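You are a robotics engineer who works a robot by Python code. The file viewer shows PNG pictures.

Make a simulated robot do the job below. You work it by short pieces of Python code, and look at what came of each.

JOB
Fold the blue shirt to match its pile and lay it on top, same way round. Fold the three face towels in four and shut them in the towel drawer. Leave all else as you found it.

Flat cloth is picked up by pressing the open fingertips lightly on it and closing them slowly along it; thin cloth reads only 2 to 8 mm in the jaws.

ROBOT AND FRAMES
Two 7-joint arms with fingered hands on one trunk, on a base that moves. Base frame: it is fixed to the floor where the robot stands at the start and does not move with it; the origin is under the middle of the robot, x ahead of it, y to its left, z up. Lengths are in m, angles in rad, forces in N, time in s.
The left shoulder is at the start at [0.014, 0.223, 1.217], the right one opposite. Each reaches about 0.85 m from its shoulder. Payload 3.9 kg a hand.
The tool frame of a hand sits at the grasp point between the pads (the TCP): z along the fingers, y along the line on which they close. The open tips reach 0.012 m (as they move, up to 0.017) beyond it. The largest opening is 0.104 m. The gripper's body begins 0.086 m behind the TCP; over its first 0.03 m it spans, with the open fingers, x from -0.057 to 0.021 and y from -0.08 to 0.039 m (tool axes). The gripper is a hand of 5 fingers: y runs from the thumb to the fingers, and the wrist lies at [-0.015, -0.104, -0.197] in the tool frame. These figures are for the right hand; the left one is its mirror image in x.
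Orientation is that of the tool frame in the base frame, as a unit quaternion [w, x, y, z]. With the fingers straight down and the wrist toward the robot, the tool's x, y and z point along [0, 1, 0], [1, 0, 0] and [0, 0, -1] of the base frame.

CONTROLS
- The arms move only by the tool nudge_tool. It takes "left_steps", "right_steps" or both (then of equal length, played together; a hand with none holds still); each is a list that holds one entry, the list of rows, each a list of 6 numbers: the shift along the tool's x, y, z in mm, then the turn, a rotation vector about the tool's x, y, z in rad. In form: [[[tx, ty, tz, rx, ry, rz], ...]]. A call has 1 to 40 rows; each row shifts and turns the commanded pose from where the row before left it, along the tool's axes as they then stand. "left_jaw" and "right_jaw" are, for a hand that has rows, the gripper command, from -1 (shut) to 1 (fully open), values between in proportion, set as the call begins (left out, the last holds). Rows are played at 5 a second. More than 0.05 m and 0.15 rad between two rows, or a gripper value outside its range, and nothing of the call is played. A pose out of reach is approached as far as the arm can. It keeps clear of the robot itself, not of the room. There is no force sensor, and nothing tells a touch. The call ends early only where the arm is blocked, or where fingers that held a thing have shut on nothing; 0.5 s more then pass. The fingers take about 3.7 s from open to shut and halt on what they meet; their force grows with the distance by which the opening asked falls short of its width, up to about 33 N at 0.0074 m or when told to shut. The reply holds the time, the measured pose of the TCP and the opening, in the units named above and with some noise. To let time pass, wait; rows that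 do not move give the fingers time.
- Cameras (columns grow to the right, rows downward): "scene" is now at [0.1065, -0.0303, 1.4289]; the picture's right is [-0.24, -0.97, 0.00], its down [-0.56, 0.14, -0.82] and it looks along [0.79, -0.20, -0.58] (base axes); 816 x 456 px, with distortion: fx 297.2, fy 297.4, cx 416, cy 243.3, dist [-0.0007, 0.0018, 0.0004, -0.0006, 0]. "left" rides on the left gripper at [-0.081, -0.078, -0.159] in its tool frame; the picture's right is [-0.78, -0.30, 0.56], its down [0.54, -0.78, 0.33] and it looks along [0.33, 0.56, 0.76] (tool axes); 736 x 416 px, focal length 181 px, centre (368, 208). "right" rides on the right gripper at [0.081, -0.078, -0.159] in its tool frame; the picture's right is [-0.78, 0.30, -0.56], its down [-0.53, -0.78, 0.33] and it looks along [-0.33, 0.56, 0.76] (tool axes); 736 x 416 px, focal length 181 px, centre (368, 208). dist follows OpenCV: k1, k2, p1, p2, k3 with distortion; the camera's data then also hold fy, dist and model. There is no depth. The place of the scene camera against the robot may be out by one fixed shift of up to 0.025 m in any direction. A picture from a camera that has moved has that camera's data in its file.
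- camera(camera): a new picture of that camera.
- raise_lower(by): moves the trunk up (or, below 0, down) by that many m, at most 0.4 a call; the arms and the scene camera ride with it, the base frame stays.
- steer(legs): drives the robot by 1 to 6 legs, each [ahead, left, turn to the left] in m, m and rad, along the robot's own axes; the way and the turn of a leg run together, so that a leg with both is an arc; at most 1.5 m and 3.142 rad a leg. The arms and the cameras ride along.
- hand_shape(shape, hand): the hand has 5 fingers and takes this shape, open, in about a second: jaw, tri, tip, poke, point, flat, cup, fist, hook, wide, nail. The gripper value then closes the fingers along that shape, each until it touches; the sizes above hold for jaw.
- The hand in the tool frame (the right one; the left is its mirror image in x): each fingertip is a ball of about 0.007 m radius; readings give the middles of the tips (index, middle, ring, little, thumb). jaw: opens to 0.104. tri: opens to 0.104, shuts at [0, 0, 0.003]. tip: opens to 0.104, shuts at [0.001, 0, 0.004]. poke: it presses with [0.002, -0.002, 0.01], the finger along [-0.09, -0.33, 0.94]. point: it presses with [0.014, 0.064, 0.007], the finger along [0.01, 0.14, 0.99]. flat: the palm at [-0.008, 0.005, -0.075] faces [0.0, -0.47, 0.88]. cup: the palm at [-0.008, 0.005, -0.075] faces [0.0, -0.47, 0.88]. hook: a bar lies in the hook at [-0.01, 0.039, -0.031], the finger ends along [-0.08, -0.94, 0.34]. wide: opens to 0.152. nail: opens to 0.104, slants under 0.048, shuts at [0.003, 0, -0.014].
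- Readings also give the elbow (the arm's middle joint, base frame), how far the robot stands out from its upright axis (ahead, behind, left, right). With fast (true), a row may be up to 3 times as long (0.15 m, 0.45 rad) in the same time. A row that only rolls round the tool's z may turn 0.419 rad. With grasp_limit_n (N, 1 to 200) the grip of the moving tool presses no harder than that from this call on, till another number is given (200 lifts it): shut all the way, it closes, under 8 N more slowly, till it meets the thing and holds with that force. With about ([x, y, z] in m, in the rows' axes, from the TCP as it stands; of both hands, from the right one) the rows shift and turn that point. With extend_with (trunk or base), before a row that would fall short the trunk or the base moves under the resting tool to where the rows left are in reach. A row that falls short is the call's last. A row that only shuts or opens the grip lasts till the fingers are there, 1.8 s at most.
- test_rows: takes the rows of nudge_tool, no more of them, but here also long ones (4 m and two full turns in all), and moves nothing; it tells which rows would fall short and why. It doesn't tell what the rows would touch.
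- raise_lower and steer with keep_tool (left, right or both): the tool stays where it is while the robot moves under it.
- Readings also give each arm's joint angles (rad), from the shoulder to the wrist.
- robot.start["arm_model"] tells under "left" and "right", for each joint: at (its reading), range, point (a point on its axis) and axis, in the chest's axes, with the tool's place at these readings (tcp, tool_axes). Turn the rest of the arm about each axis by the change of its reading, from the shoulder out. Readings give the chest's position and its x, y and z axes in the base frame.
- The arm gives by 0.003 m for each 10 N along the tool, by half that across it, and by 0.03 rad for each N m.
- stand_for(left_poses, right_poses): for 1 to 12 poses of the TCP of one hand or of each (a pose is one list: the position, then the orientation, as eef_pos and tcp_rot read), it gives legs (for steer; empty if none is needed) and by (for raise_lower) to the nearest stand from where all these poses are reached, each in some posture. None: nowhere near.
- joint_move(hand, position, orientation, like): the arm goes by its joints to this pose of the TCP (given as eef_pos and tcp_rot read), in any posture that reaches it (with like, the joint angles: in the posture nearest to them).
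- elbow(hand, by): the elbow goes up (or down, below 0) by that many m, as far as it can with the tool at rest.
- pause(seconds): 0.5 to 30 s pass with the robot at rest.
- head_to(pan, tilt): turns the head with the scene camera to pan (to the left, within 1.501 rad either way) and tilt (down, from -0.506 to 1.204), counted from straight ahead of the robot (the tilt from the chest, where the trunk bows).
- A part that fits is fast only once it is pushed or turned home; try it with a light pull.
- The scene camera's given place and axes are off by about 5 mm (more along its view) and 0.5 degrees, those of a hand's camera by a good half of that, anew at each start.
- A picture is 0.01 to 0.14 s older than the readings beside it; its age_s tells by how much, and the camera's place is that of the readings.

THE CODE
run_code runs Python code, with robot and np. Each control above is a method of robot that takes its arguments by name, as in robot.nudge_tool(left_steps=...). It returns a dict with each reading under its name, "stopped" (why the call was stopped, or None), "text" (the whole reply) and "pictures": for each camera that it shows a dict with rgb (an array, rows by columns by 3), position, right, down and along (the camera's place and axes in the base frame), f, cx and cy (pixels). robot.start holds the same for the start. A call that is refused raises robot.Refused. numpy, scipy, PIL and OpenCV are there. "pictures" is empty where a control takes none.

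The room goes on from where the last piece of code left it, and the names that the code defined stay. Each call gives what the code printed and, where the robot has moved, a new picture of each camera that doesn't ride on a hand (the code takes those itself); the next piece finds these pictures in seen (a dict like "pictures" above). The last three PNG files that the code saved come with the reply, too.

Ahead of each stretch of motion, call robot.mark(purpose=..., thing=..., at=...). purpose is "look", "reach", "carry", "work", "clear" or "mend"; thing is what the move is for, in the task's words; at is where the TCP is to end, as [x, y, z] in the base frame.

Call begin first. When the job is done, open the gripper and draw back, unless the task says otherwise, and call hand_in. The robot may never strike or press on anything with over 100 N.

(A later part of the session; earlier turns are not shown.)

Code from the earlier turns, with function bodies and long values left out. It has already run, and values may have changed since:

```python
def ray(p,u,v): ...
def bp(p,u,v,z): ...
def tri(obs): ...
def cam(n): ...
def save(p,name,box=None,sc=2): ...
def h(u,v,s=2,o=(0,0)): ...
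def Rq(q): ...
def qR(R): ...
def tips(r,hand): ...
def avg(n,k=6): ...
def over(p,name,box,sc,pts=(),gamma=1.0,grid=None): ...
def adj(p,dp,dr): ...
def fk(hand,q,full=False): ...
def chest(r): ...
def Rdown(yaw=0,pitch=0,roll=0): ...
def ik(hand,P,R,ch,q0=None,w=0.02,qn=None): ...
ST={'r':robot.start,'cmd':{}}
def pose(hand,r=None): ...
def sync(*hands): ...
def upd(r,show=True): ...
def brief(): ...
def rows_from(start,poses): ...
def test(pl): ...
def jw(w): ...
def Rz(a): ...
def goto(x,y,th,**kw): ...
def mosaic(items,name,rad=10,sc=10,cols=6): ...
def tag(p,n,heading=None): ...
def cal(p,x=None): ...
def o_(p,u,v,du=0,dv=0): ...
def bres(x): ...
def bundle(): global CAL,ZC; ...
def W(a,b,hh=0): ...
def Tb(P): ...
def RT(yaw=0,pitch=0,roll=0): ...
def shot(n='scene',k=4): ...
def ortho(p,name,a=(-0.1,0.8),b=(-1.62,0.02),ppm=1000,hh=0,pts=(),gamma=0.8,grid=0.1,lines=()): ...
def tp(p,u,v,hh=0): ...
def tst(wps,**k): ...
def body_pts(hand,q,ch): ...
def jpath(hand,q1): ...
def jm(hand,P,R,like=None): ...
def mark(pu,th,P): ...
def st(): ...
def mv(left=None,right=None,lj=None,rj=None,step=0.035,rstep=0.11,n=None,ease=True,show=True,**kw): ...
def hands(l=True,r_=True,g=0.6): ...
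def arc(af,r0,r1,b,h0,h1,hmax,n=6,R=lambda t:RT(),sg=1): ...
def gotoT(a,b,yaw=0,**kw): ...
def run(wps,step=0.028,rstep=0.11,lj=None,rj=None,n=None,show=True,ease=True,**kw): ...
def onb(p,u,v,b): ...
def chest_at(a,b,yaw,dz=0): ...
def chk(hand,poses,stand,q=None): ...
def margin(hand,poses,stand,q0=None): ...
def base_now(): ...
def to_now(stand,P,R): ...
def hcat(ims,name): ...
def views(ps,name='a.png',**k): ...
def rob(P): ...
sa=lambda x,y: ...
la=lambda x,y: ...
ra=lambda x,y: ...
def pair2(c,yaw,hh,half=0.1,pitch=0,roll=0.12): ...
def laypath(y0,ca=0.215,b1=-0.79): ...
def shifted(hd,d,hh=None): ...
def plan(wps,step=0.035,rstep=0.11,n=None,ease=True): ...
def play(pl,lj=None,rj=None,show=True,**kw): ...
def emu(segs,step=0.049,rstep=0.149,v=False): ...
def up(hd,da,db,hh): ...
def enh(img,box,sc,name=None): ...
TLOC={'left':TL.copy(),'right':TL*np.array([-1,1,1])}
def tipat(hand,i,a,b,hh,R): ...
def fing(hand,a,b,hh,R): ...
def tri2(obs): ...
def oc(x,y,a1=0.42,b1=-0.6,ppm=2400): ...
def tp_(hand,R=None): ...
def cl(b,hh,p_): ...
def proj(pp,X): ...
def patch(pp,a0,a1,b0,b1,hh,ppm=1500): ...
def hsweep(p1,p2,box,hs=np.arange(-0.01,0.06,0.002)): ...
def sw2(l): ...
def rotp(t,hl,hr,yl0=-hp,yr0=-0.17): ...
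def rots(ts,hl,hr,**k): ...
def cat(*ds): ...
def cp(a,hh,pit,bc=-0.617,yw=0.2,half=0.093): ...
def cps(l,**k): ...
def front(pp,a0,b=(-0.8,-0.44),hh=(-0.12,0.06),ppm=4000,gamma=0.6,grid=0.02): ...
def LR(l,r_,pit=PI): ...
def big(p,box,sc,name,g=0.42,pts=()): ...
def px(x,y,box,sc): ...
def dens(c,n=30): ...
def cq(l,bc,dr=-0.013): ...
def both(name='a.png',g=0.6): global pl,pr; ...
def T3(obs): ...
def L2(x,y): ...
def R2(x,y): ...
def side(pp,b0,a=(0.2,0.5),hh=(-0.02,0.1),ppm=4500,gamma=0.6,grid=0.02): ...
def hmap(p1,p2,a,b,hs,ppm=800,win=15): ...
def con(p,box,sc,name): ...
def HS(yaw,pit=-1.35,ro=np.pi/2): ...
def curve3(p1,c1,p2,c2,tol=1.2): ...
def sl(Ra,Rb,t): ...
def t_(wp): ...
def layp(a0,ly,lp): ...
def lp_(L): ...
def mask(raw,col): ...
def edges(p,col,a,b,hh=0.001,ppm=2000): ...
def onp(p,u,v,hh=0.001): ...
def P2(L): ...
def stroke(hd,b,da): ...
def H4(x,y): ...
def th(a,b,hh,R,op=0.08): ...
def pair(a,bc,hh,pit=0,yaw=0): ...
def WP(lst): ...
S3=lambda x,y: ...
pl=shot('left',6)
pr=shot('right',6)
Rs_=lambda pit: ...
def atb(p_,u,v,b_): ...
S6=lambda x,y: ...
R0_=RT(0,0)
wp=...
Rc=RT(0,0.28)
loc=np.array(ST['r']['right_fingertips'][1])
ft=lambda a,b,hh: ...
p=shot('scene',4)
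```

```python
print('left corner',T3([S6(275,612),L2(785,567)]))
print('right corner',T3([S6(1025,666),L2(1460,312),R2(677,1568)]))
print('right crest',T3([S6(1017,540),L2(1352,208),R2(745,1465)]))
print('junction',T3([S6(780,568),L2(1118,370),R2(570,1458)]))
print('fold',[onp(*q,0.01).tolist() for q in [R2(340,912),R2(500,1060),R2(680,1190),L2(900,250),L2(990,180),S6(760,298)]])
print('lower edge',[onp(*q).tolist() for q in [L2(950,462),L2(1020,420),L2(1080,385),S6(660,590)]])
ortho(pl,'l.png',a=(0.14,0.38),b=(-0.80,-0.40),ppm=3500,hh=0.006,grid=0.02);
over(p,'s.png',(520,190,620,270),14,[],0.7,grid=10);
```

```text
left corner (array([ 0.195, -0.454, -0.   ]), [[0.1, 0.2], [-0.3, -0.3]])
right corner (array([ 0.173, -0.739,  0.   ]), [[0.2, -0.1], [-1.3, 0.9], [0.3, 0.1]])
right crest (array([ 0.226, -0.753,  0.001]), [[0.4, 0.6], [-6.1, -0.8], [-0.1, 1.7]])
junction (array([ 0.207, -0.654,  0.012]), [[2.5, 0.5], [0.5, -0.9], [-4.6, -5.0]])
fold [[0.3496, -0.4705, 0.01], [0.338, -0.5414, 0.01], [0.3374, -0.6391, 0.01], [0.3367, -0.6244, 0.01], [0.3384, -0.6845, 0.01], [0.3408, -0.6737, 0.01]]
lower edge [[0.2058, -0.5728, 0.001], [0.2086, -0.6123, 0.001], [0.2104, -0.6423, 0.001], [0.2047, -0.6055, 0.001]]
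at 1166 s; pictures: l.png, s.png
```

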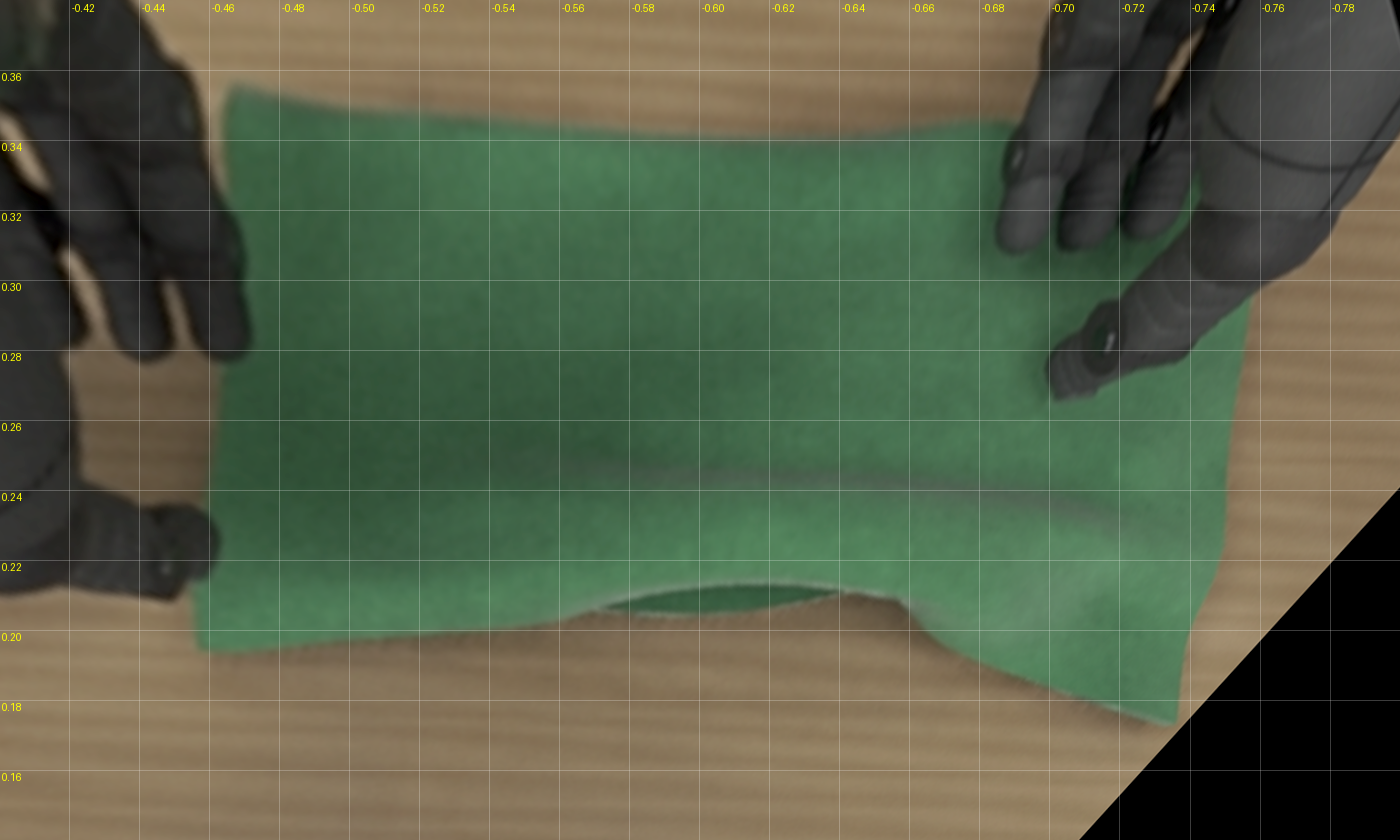

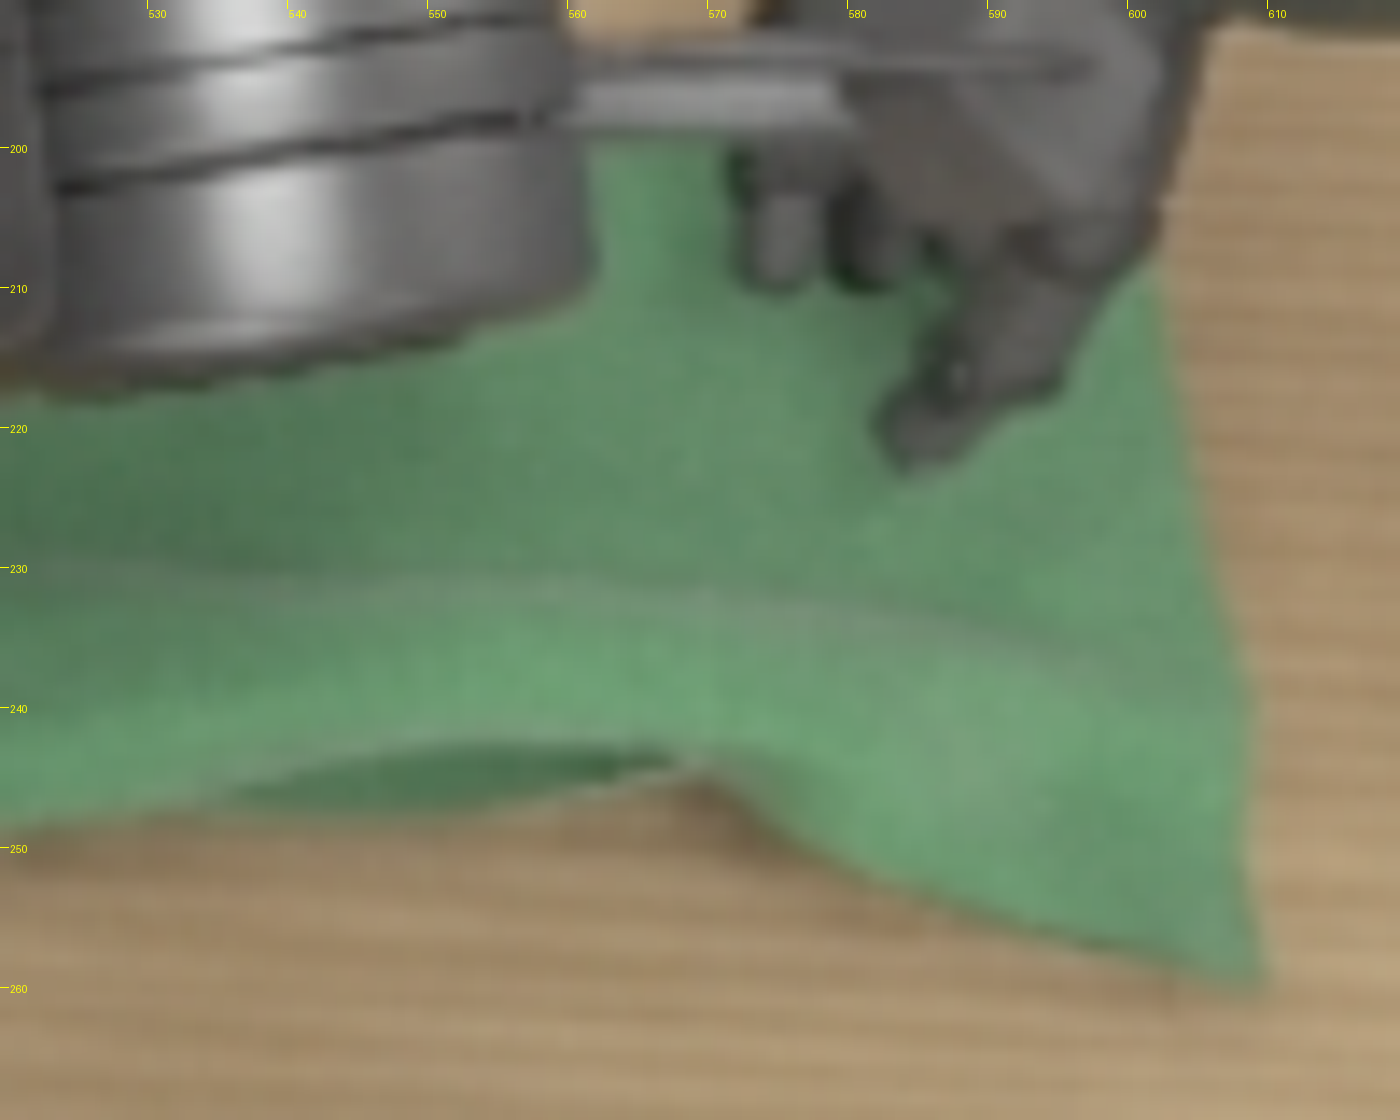

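```python
run({'right':[ft(0.318,-0.704,0.0131),ft(0.342,-0.705,0.0131)]},n=6)
both('a.png'); p=shot('scene',4); over(p,'s.png',(440,150,660,290),6,[],0.8,grid=20)
ortho(pl,'l.png',a=(0.14,0.38),b=(-0.80,-0.40),ppm=3500,hh=0.006,grid=0.02);
```

```text
t 1167.6
left T [ 0.2353 -0.4807  0.0665] err [ 0.3 -0.7  0.5] rot [ 0.002 -0.004 -0.003] w 0.0333 tips h [60.2, 60.2, 64.1, 76.3, 65.6]
right T [ 0.3205 -0.6945  0.0252] err [-0.4  0.3  1.4] rot [-0.002  0.001  0.003] w 0.0315 tips h [14.9, 14.5, 17.8, 29.0, 28.7]
at 1168 s; pictures: scene, a.png, s.png, l.png
```

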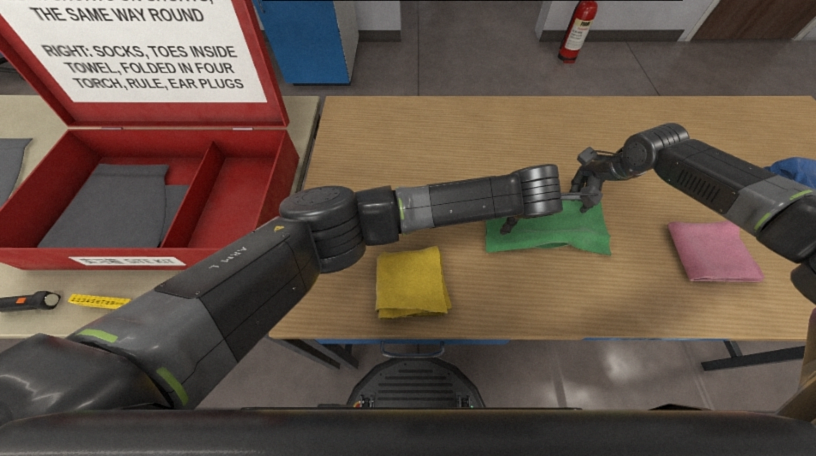

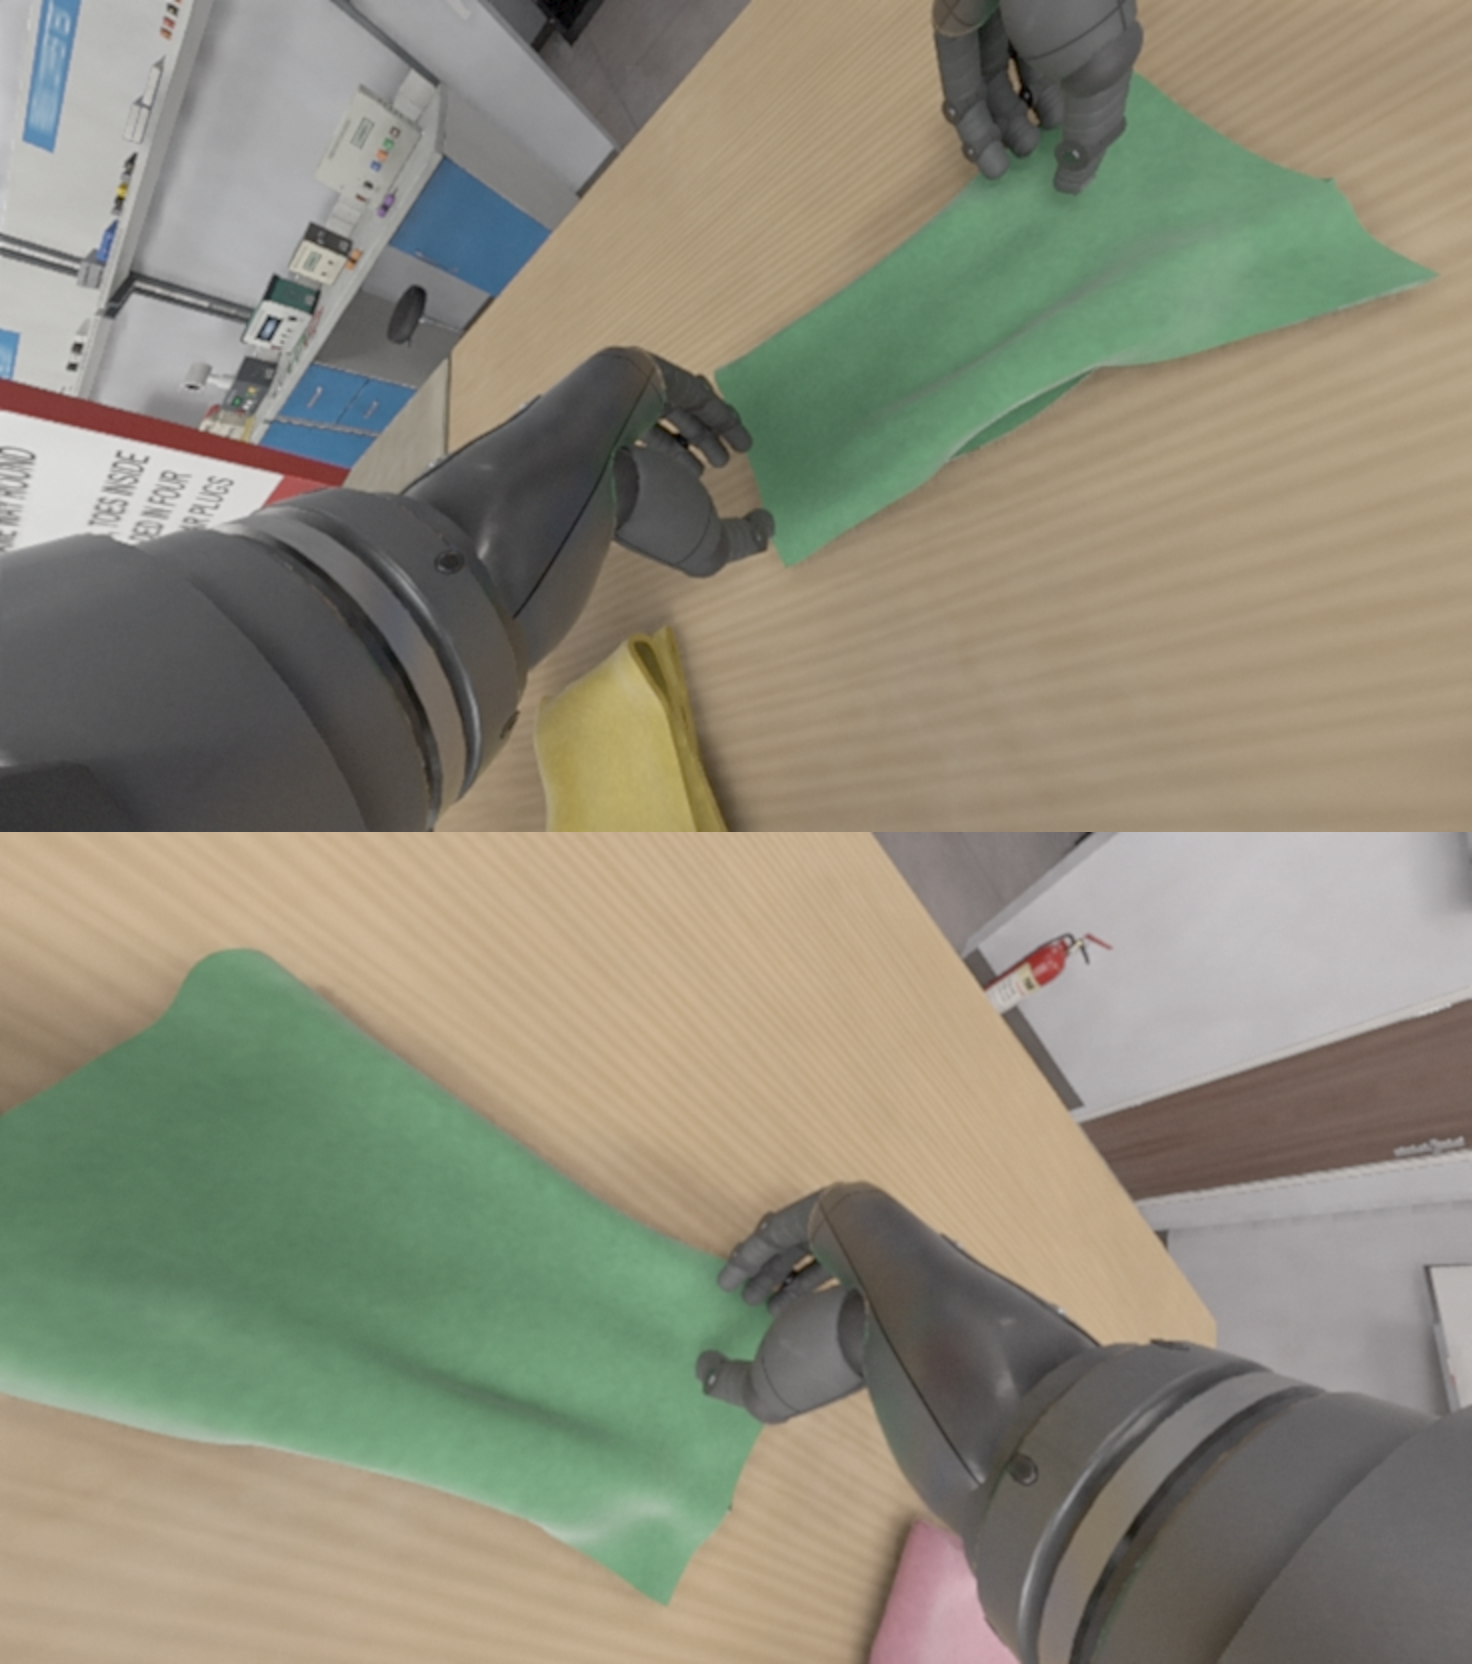

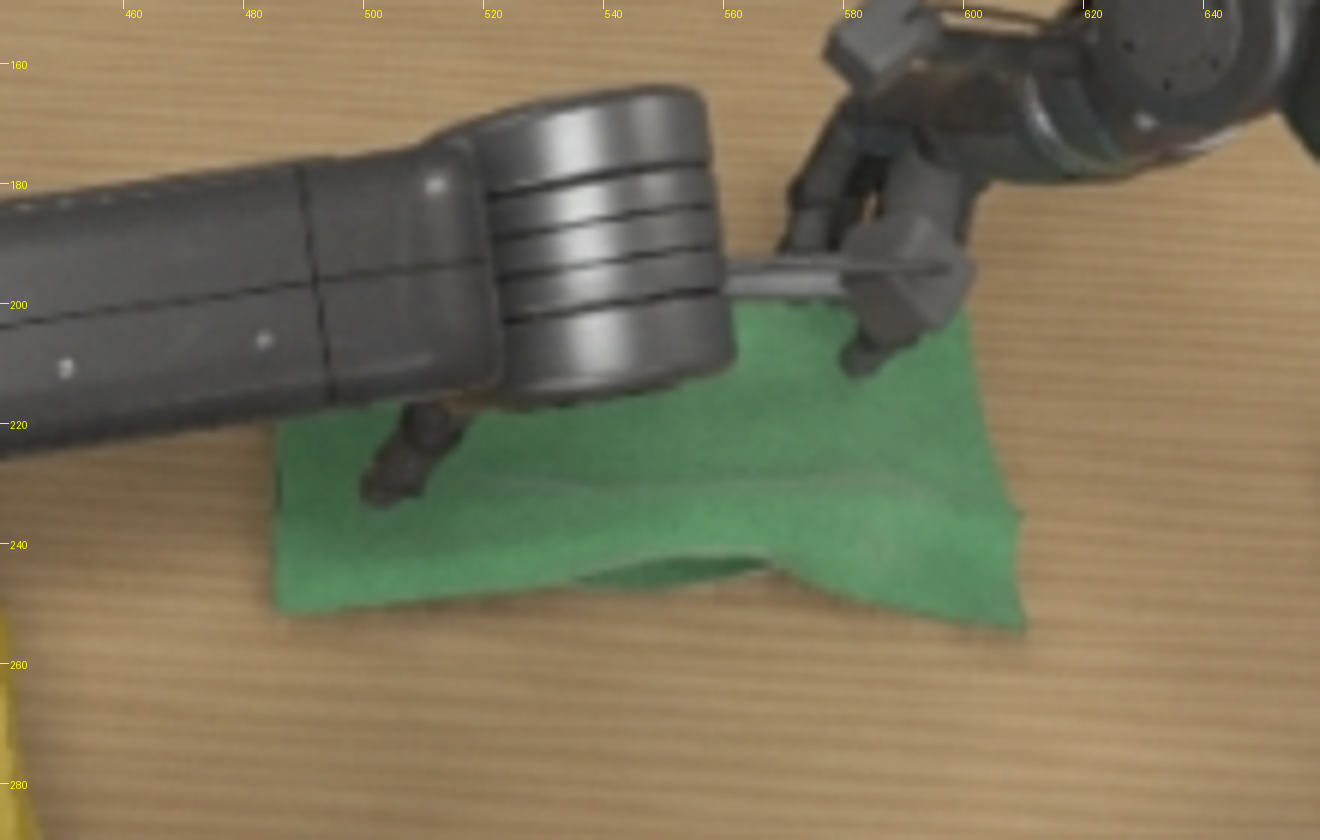

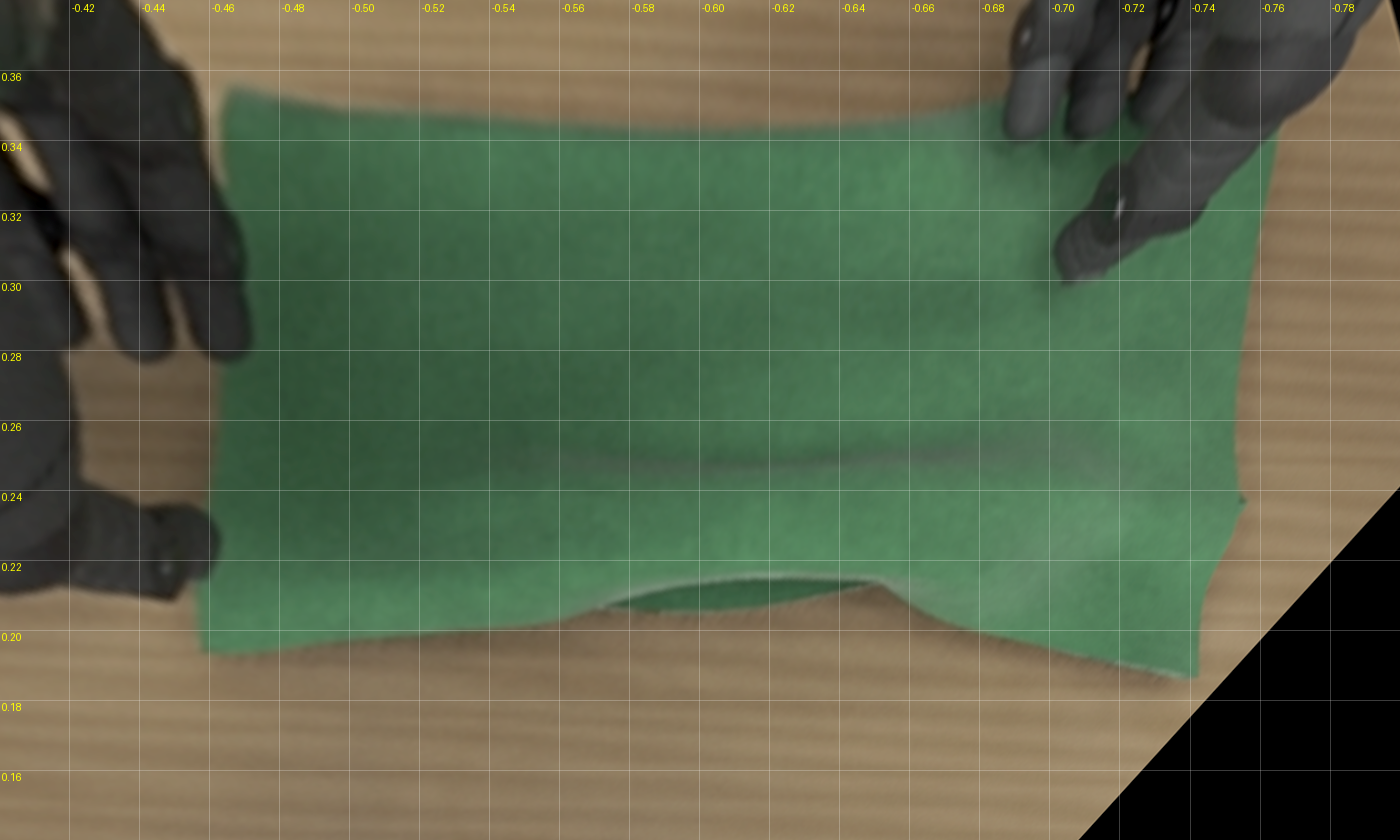

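```python
Rp=RT(0,-0.07)
mark('mend','green face towel',W(0.231,-0.712,0.04))
run({'right':[(W(0.318,-0.696,0.048),RT(0,0.22)),(W(0.27,-0.706,0.056),RT(0,0.05)),(W(0.231,-0.712,0.042),Rp)]},rj=0.05)
both('a.png'); p=shot('scene',4); over(p,'s.png',(440,150,660,290),6,[],0.8,grid=20)
ortho(pl,'l.png',a=(0.14,0.38),b=(-0.80,-0.40),ppm=3500,hh=0.002,grid=0.02)
print([np.round(Tb(t),4) for t in tips(ST['r'],'right')])
```

```text
t 1169.8
left T [ 0.235  -0.4806  0.0667] err [-0.  -0.6  0.7] rot [ 0.002 -0.004 -0.003] w 0.0333 tips h [60.4, 60.4, 64.3, 76.5, 65.8]
right T [ 0.2305 -0.7121  0.0437] err [-0.5 -0.1  1.7] rot [ 0.002 -0.001 -0.001] w 0.0473 tips h [41.8, 42.4, 45.0, 57.6, 38.0]
[array([ 0.2624, -0.7055,  0.0418]), array([ 0.2626, -0.7224,  0.0424]), array([ 0.2634, -0.7384,  0.045 ]), array([ 0.2644, -0.7541,  0.0576]), array([ 0.199, -0.712,  0.038])]
at 1170 s; pictures: scene, a.png, s.png, l.png
```

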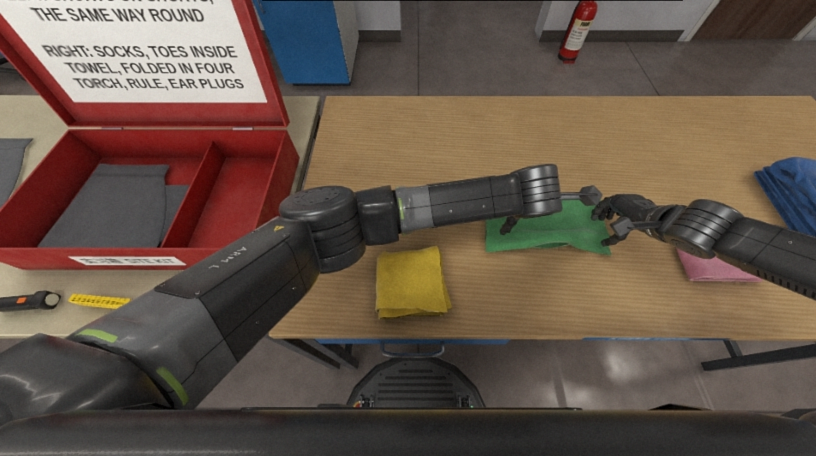

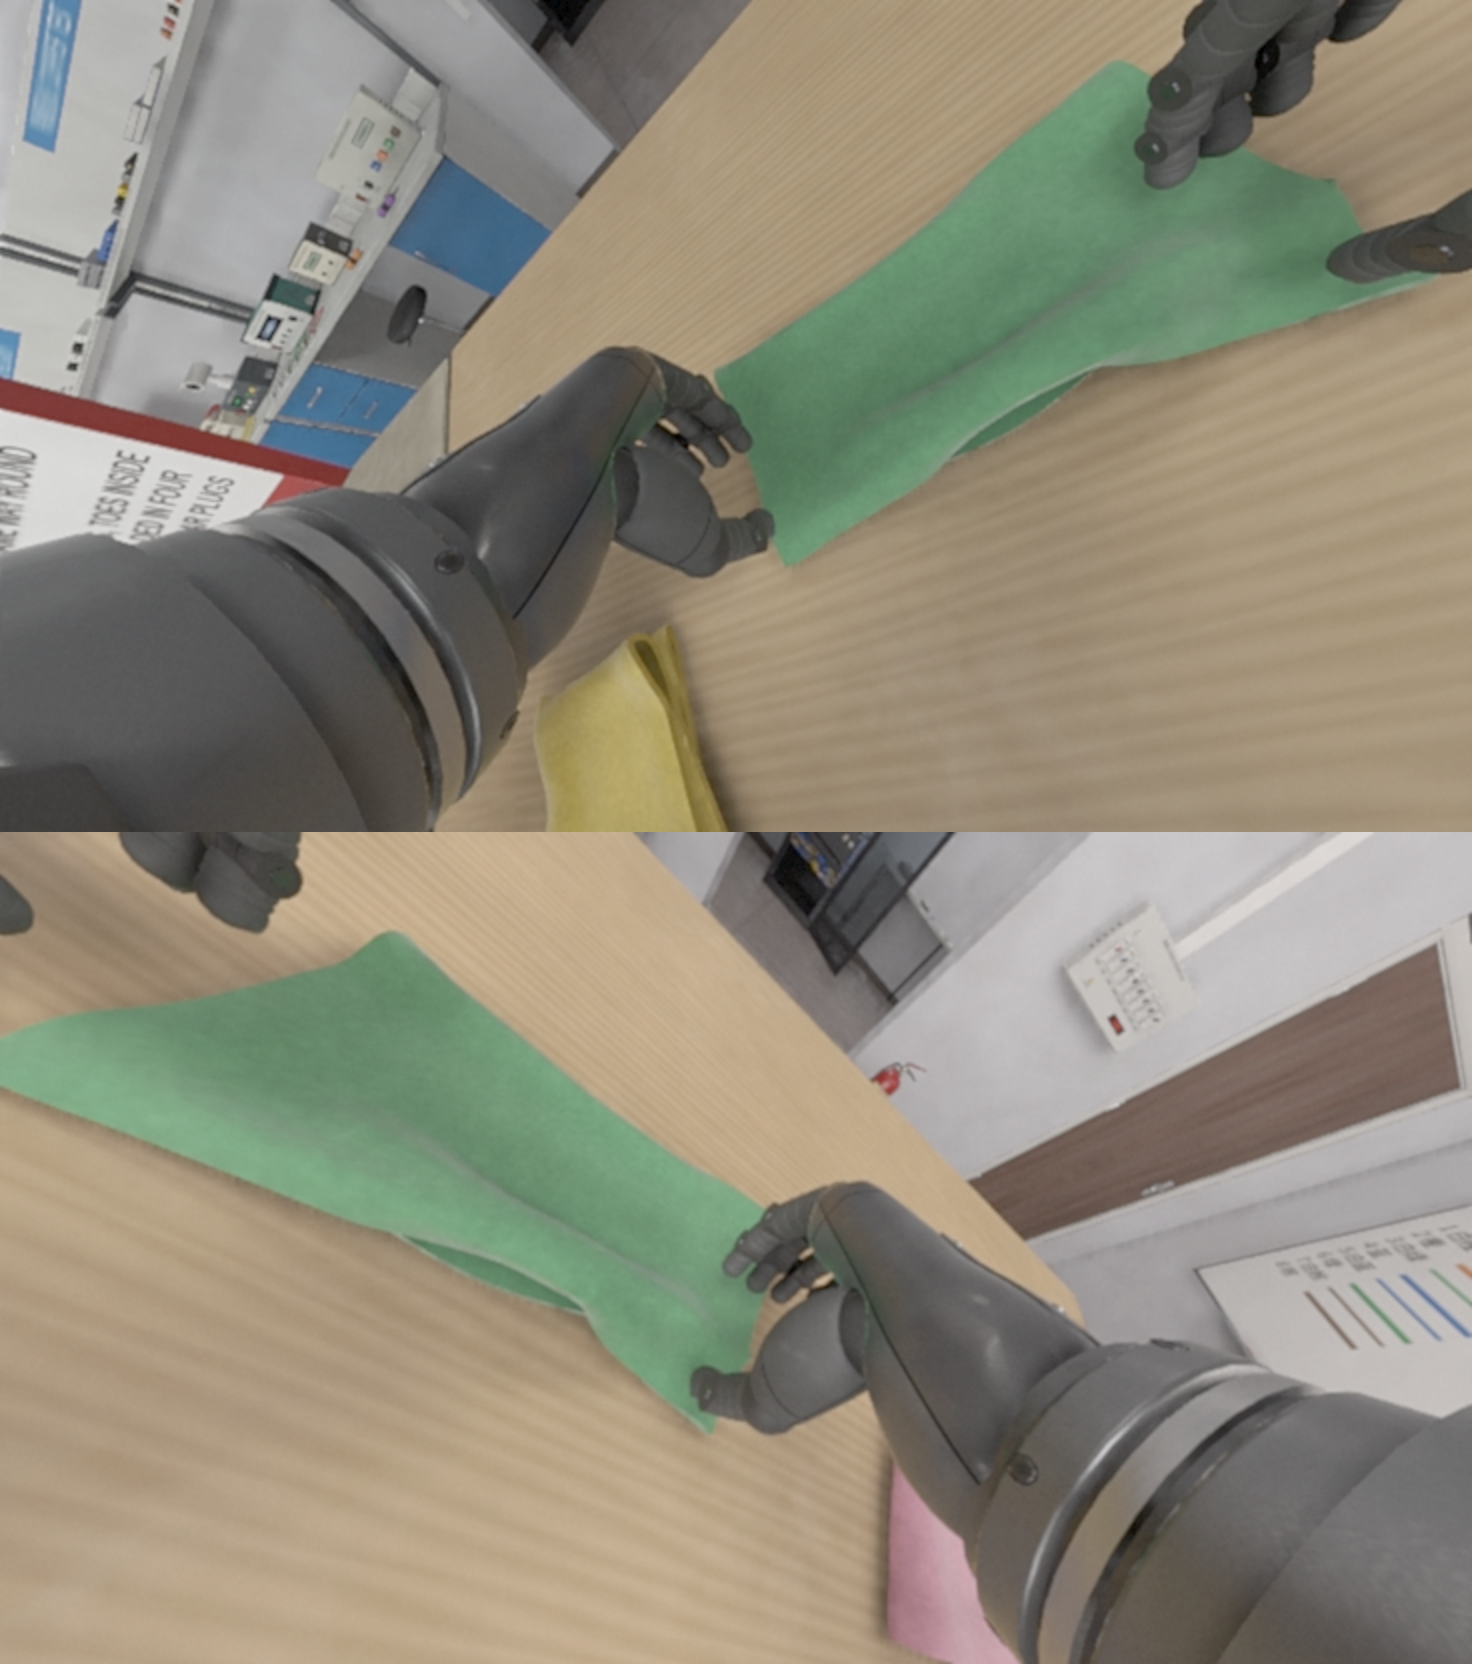

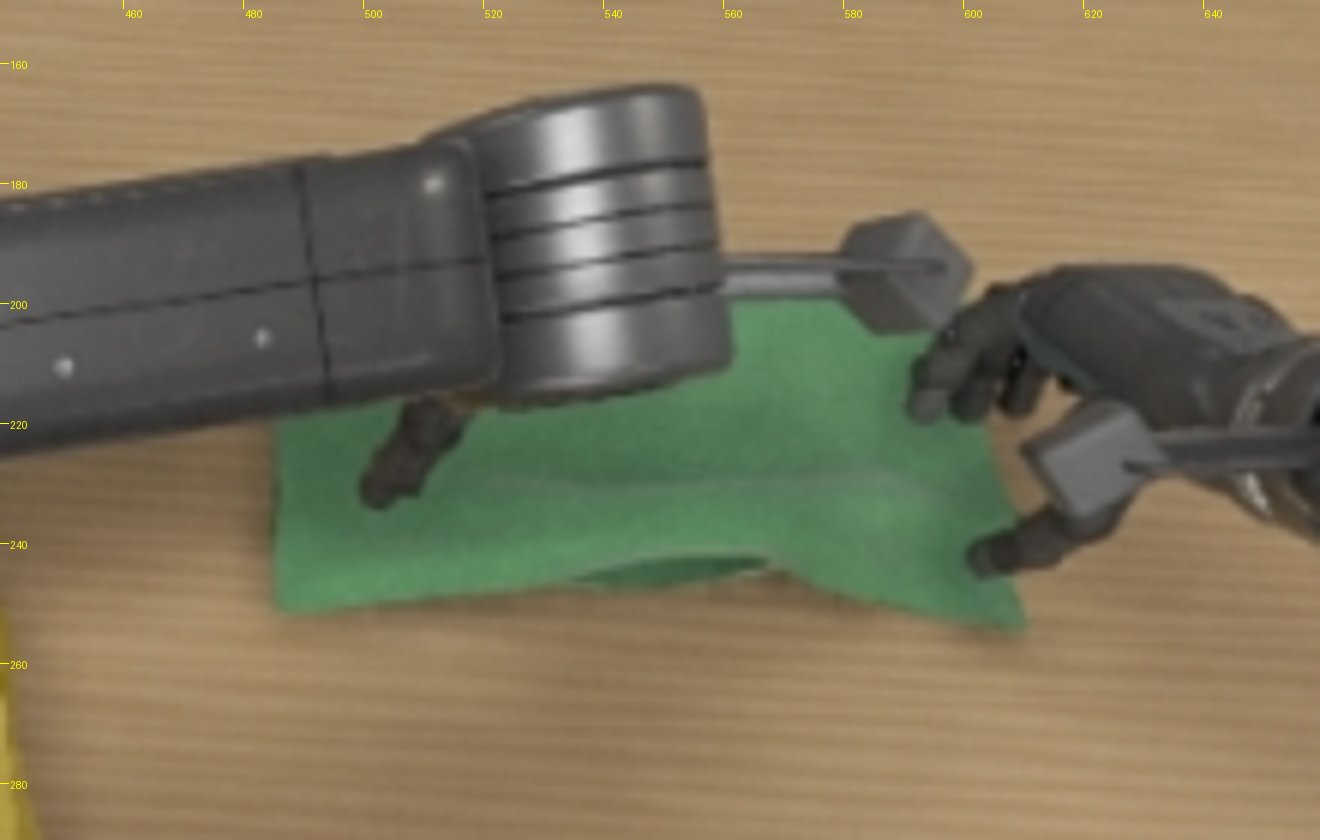

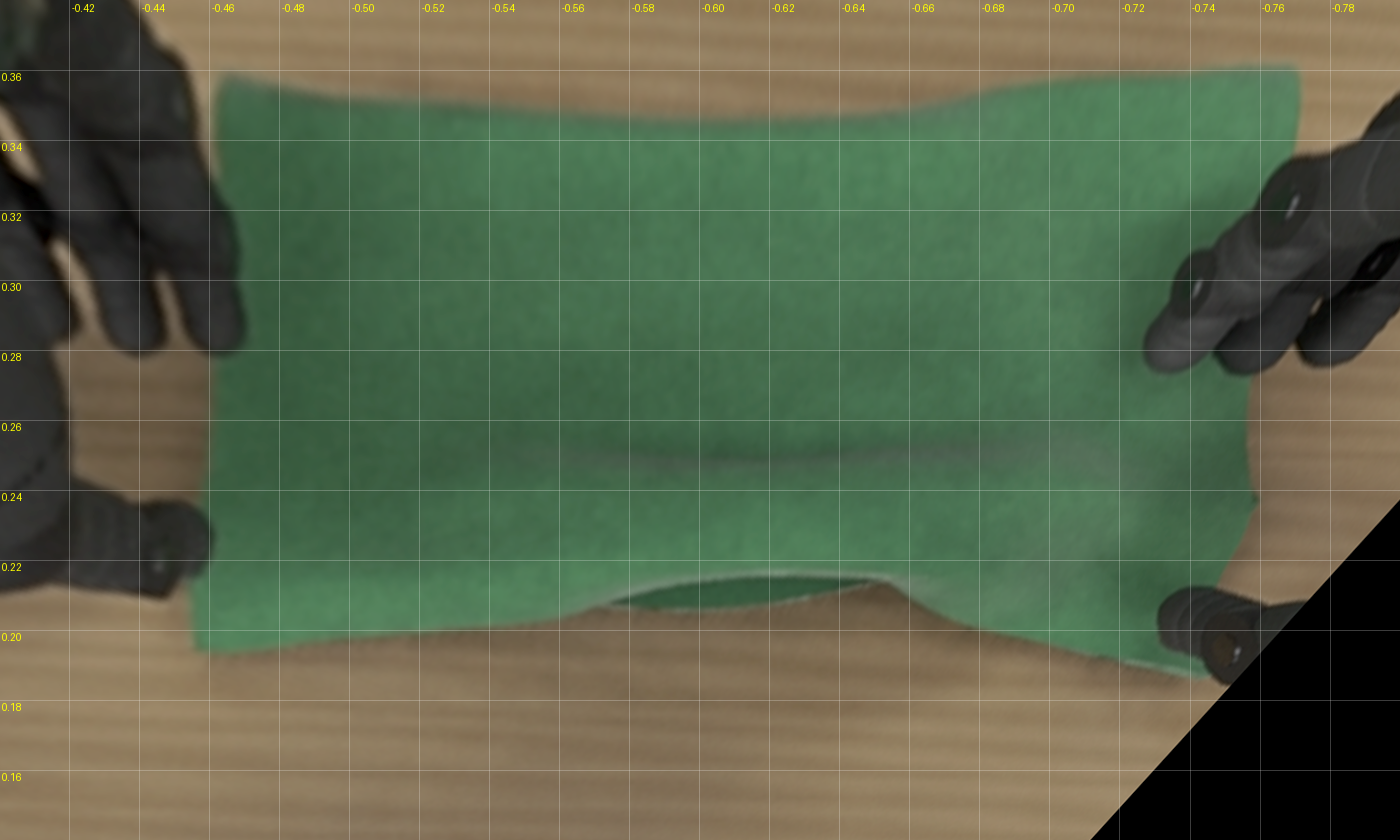

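```python
Rp=RT(0,-0.056)
run({'right':[(W(0.2305,-0.713,0.0092),Rp)]},n=4)
mv(right=[(W(0.2205,-0.713,0.0094),RT(0,-0.068))],n=4,ease=False,rj=0.028)
print([np.round(Tb(t),4) for t in tips(ST['r'],'right')])
both('a.png'); p=shot('scene',4); over(p,'s.png',(520,170,660,280),9,[],0.8,grid=20)
```

```text
t 1171.0
left T [ 0.2343 -0.4803  0.0667] err [-0.7 -0.3  0.7] rot [ 0.002 -0.004 -0.003] w 0.0333 tips h [60.4, 60.4, 64.3, 76.5, 65.8]
right T [ 0.2307 -0.7131  0.0126] err [ 0.2 -0.1  3.4] rot [ 0.002 -0.006 -0.004] w 0.0494 tips h [10.4, 11.1, 13.6, 26.3, 7.1]
t 1172.4
left T [ 0.2346 -0.4805  0.0666] err [-0.4 -0.5  0.6] rot [ 0.002 -0.004 -0.003] w 0.0333 tips h [60.3, 60.3, 64.2, 76.4, 65.7]
right T [ 0.2214 -0.7134  0.0124] err [ 0.9 -0.4  3. ] rot [ 0.002 -0.009 -0.003] w 0.0185 tips h [10.4, 10.3, 12.6, 25.7, 12.1]
[array([ 0.2374, -0.7071,  0.0104]), array([ 0.2376, -0.7252,  0.0103]), array([ 0.2352, -0.7412,  0.0126]), array([ 0.2353, -0.7567,  0.0257]), array([ 0.2147, -0.7111,  0.0121])]
at 1173 s; pictures: scene, a.png, s.png
```

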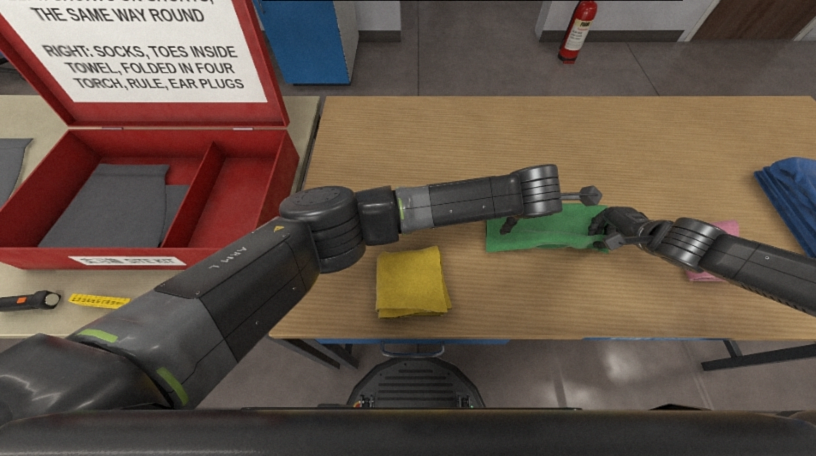

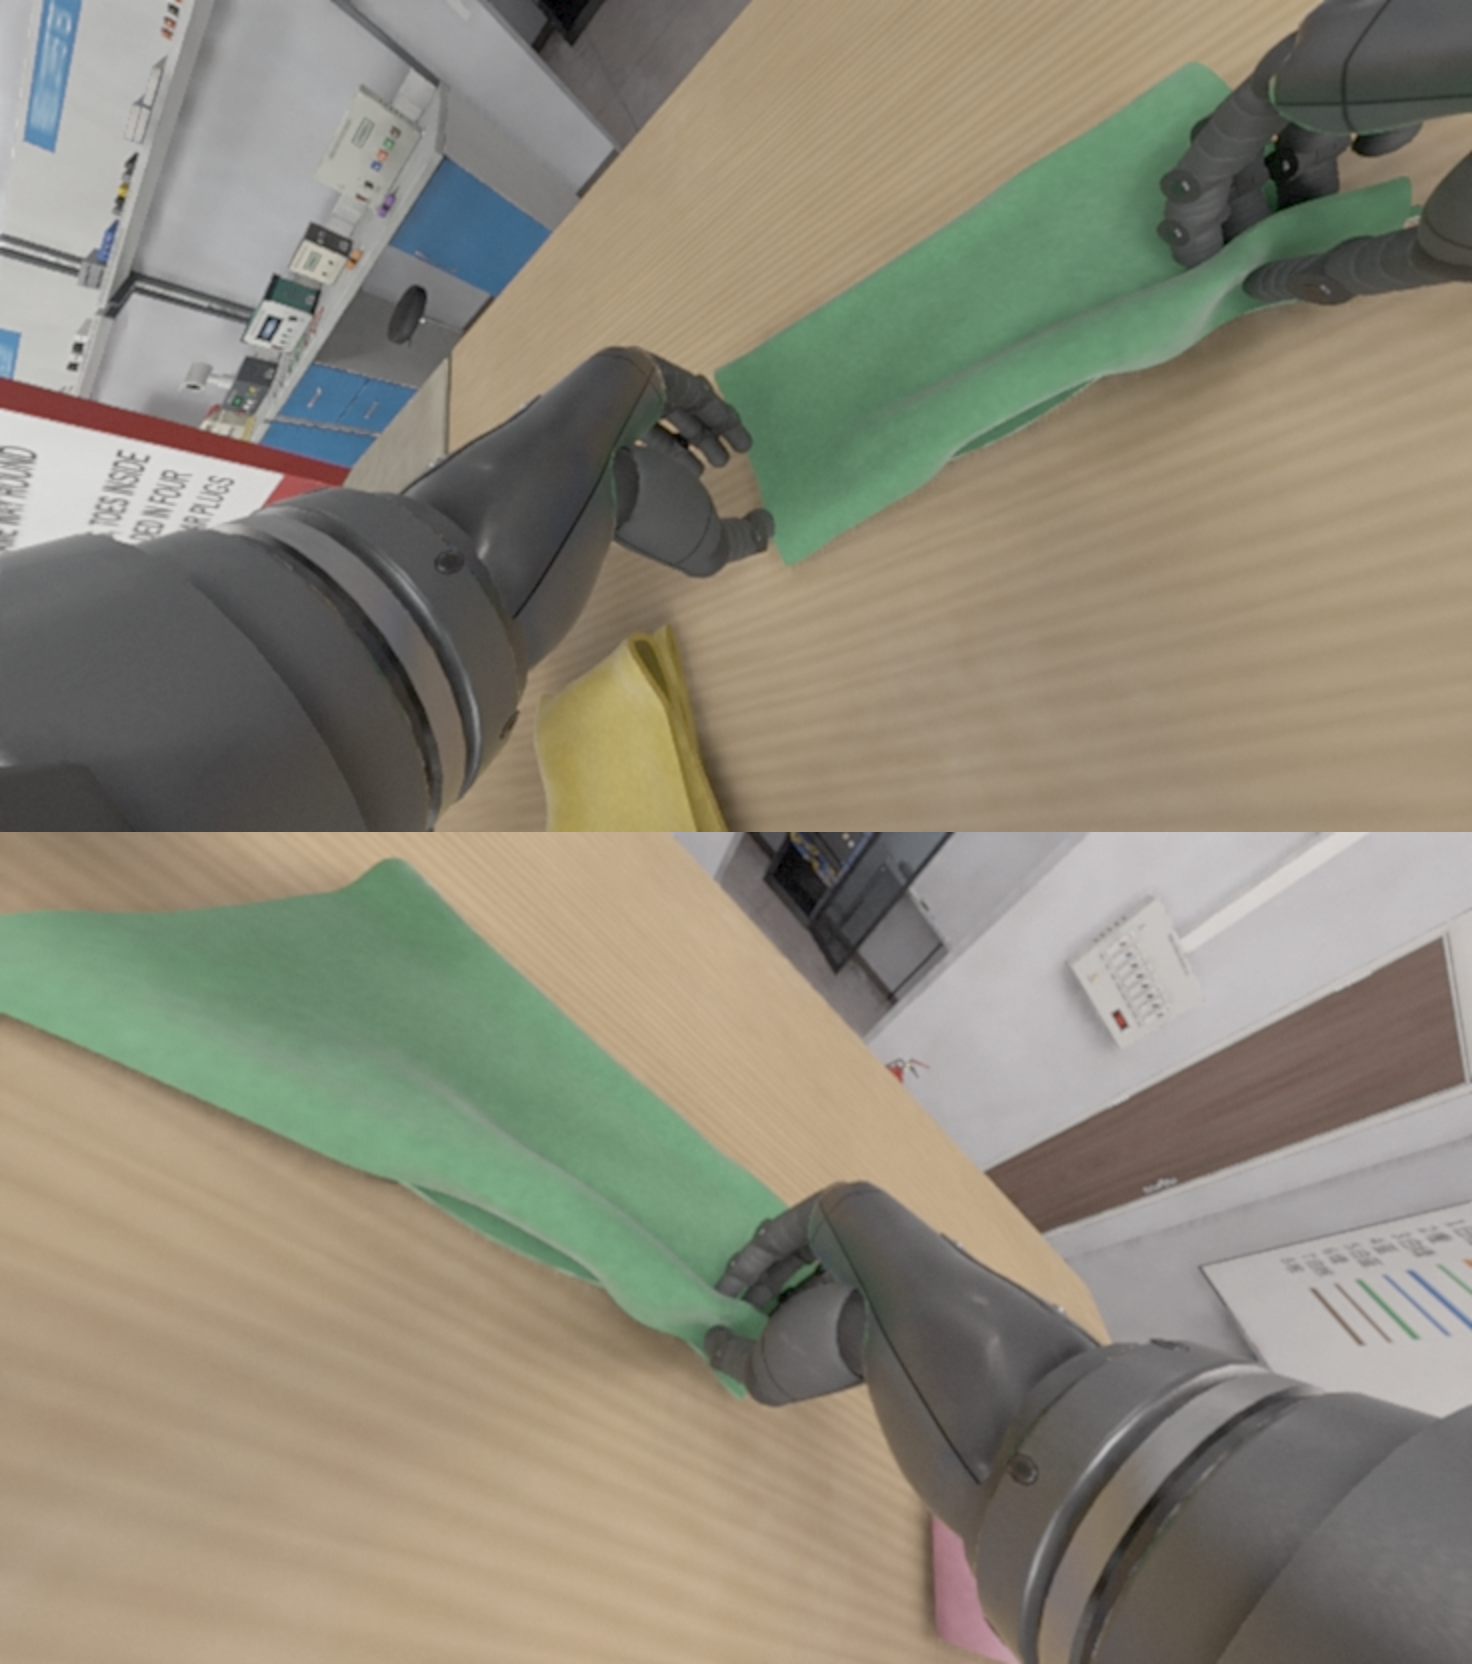

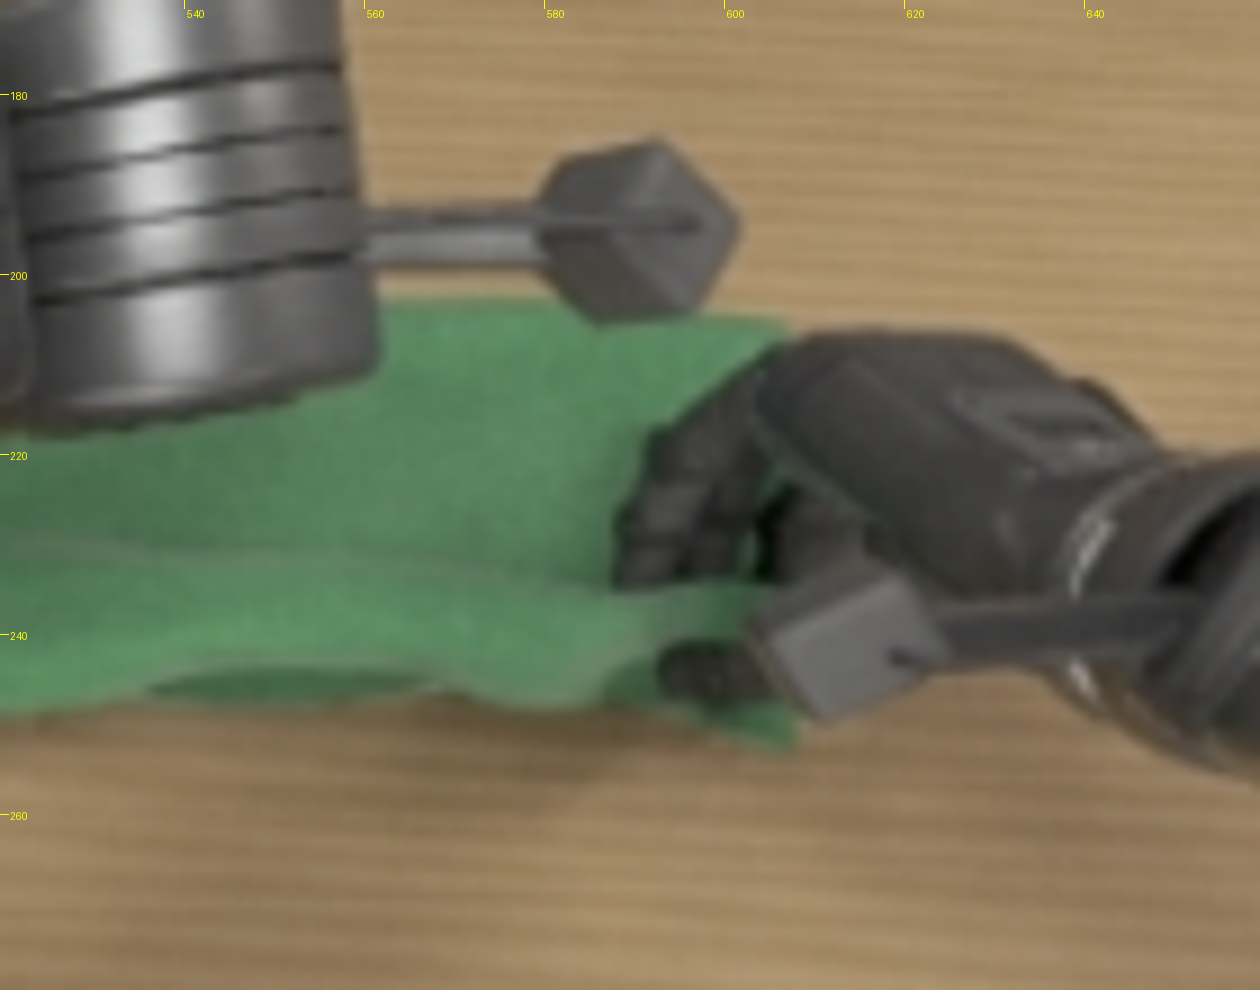

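```python
mv(right=[(W(0.223,-0.713,0.0175),RT(0,-0.04))],n=2,show=False)
mv(right=[(W(0.225,-0.713,0.018),RT(0,-0.02))],n=4,ease=False,rj=0,show=False)
run({'right':[(W(0.238,-0.715,0.043),RT(0,0.0))]},n=4)
both('a.png'); p=shot('scene',4); over(p,'s.png',(520,170,660,280),9,[],0.8,grid=20)
```

```text
t 1177.1
left T [ 0.2348 -0.4806  0.0665] err [-0.2 -0.6  0.5] rot [ 0.002 -0.004 -0.003] w 0.0333 tips h [60.2, 60.2, 64.1, 76.3, 65.6]
right T [ 0.2383 -0.7151  0.045 ] err [ 0.3 -0.1  2. ] rot [ 0.003 -0.     0.001] w 0.0062 tips h [41.0, 42.4, 44.3, 57.0, 44.5]
at 1177 s; pictures: scene, a.png, s.png
```

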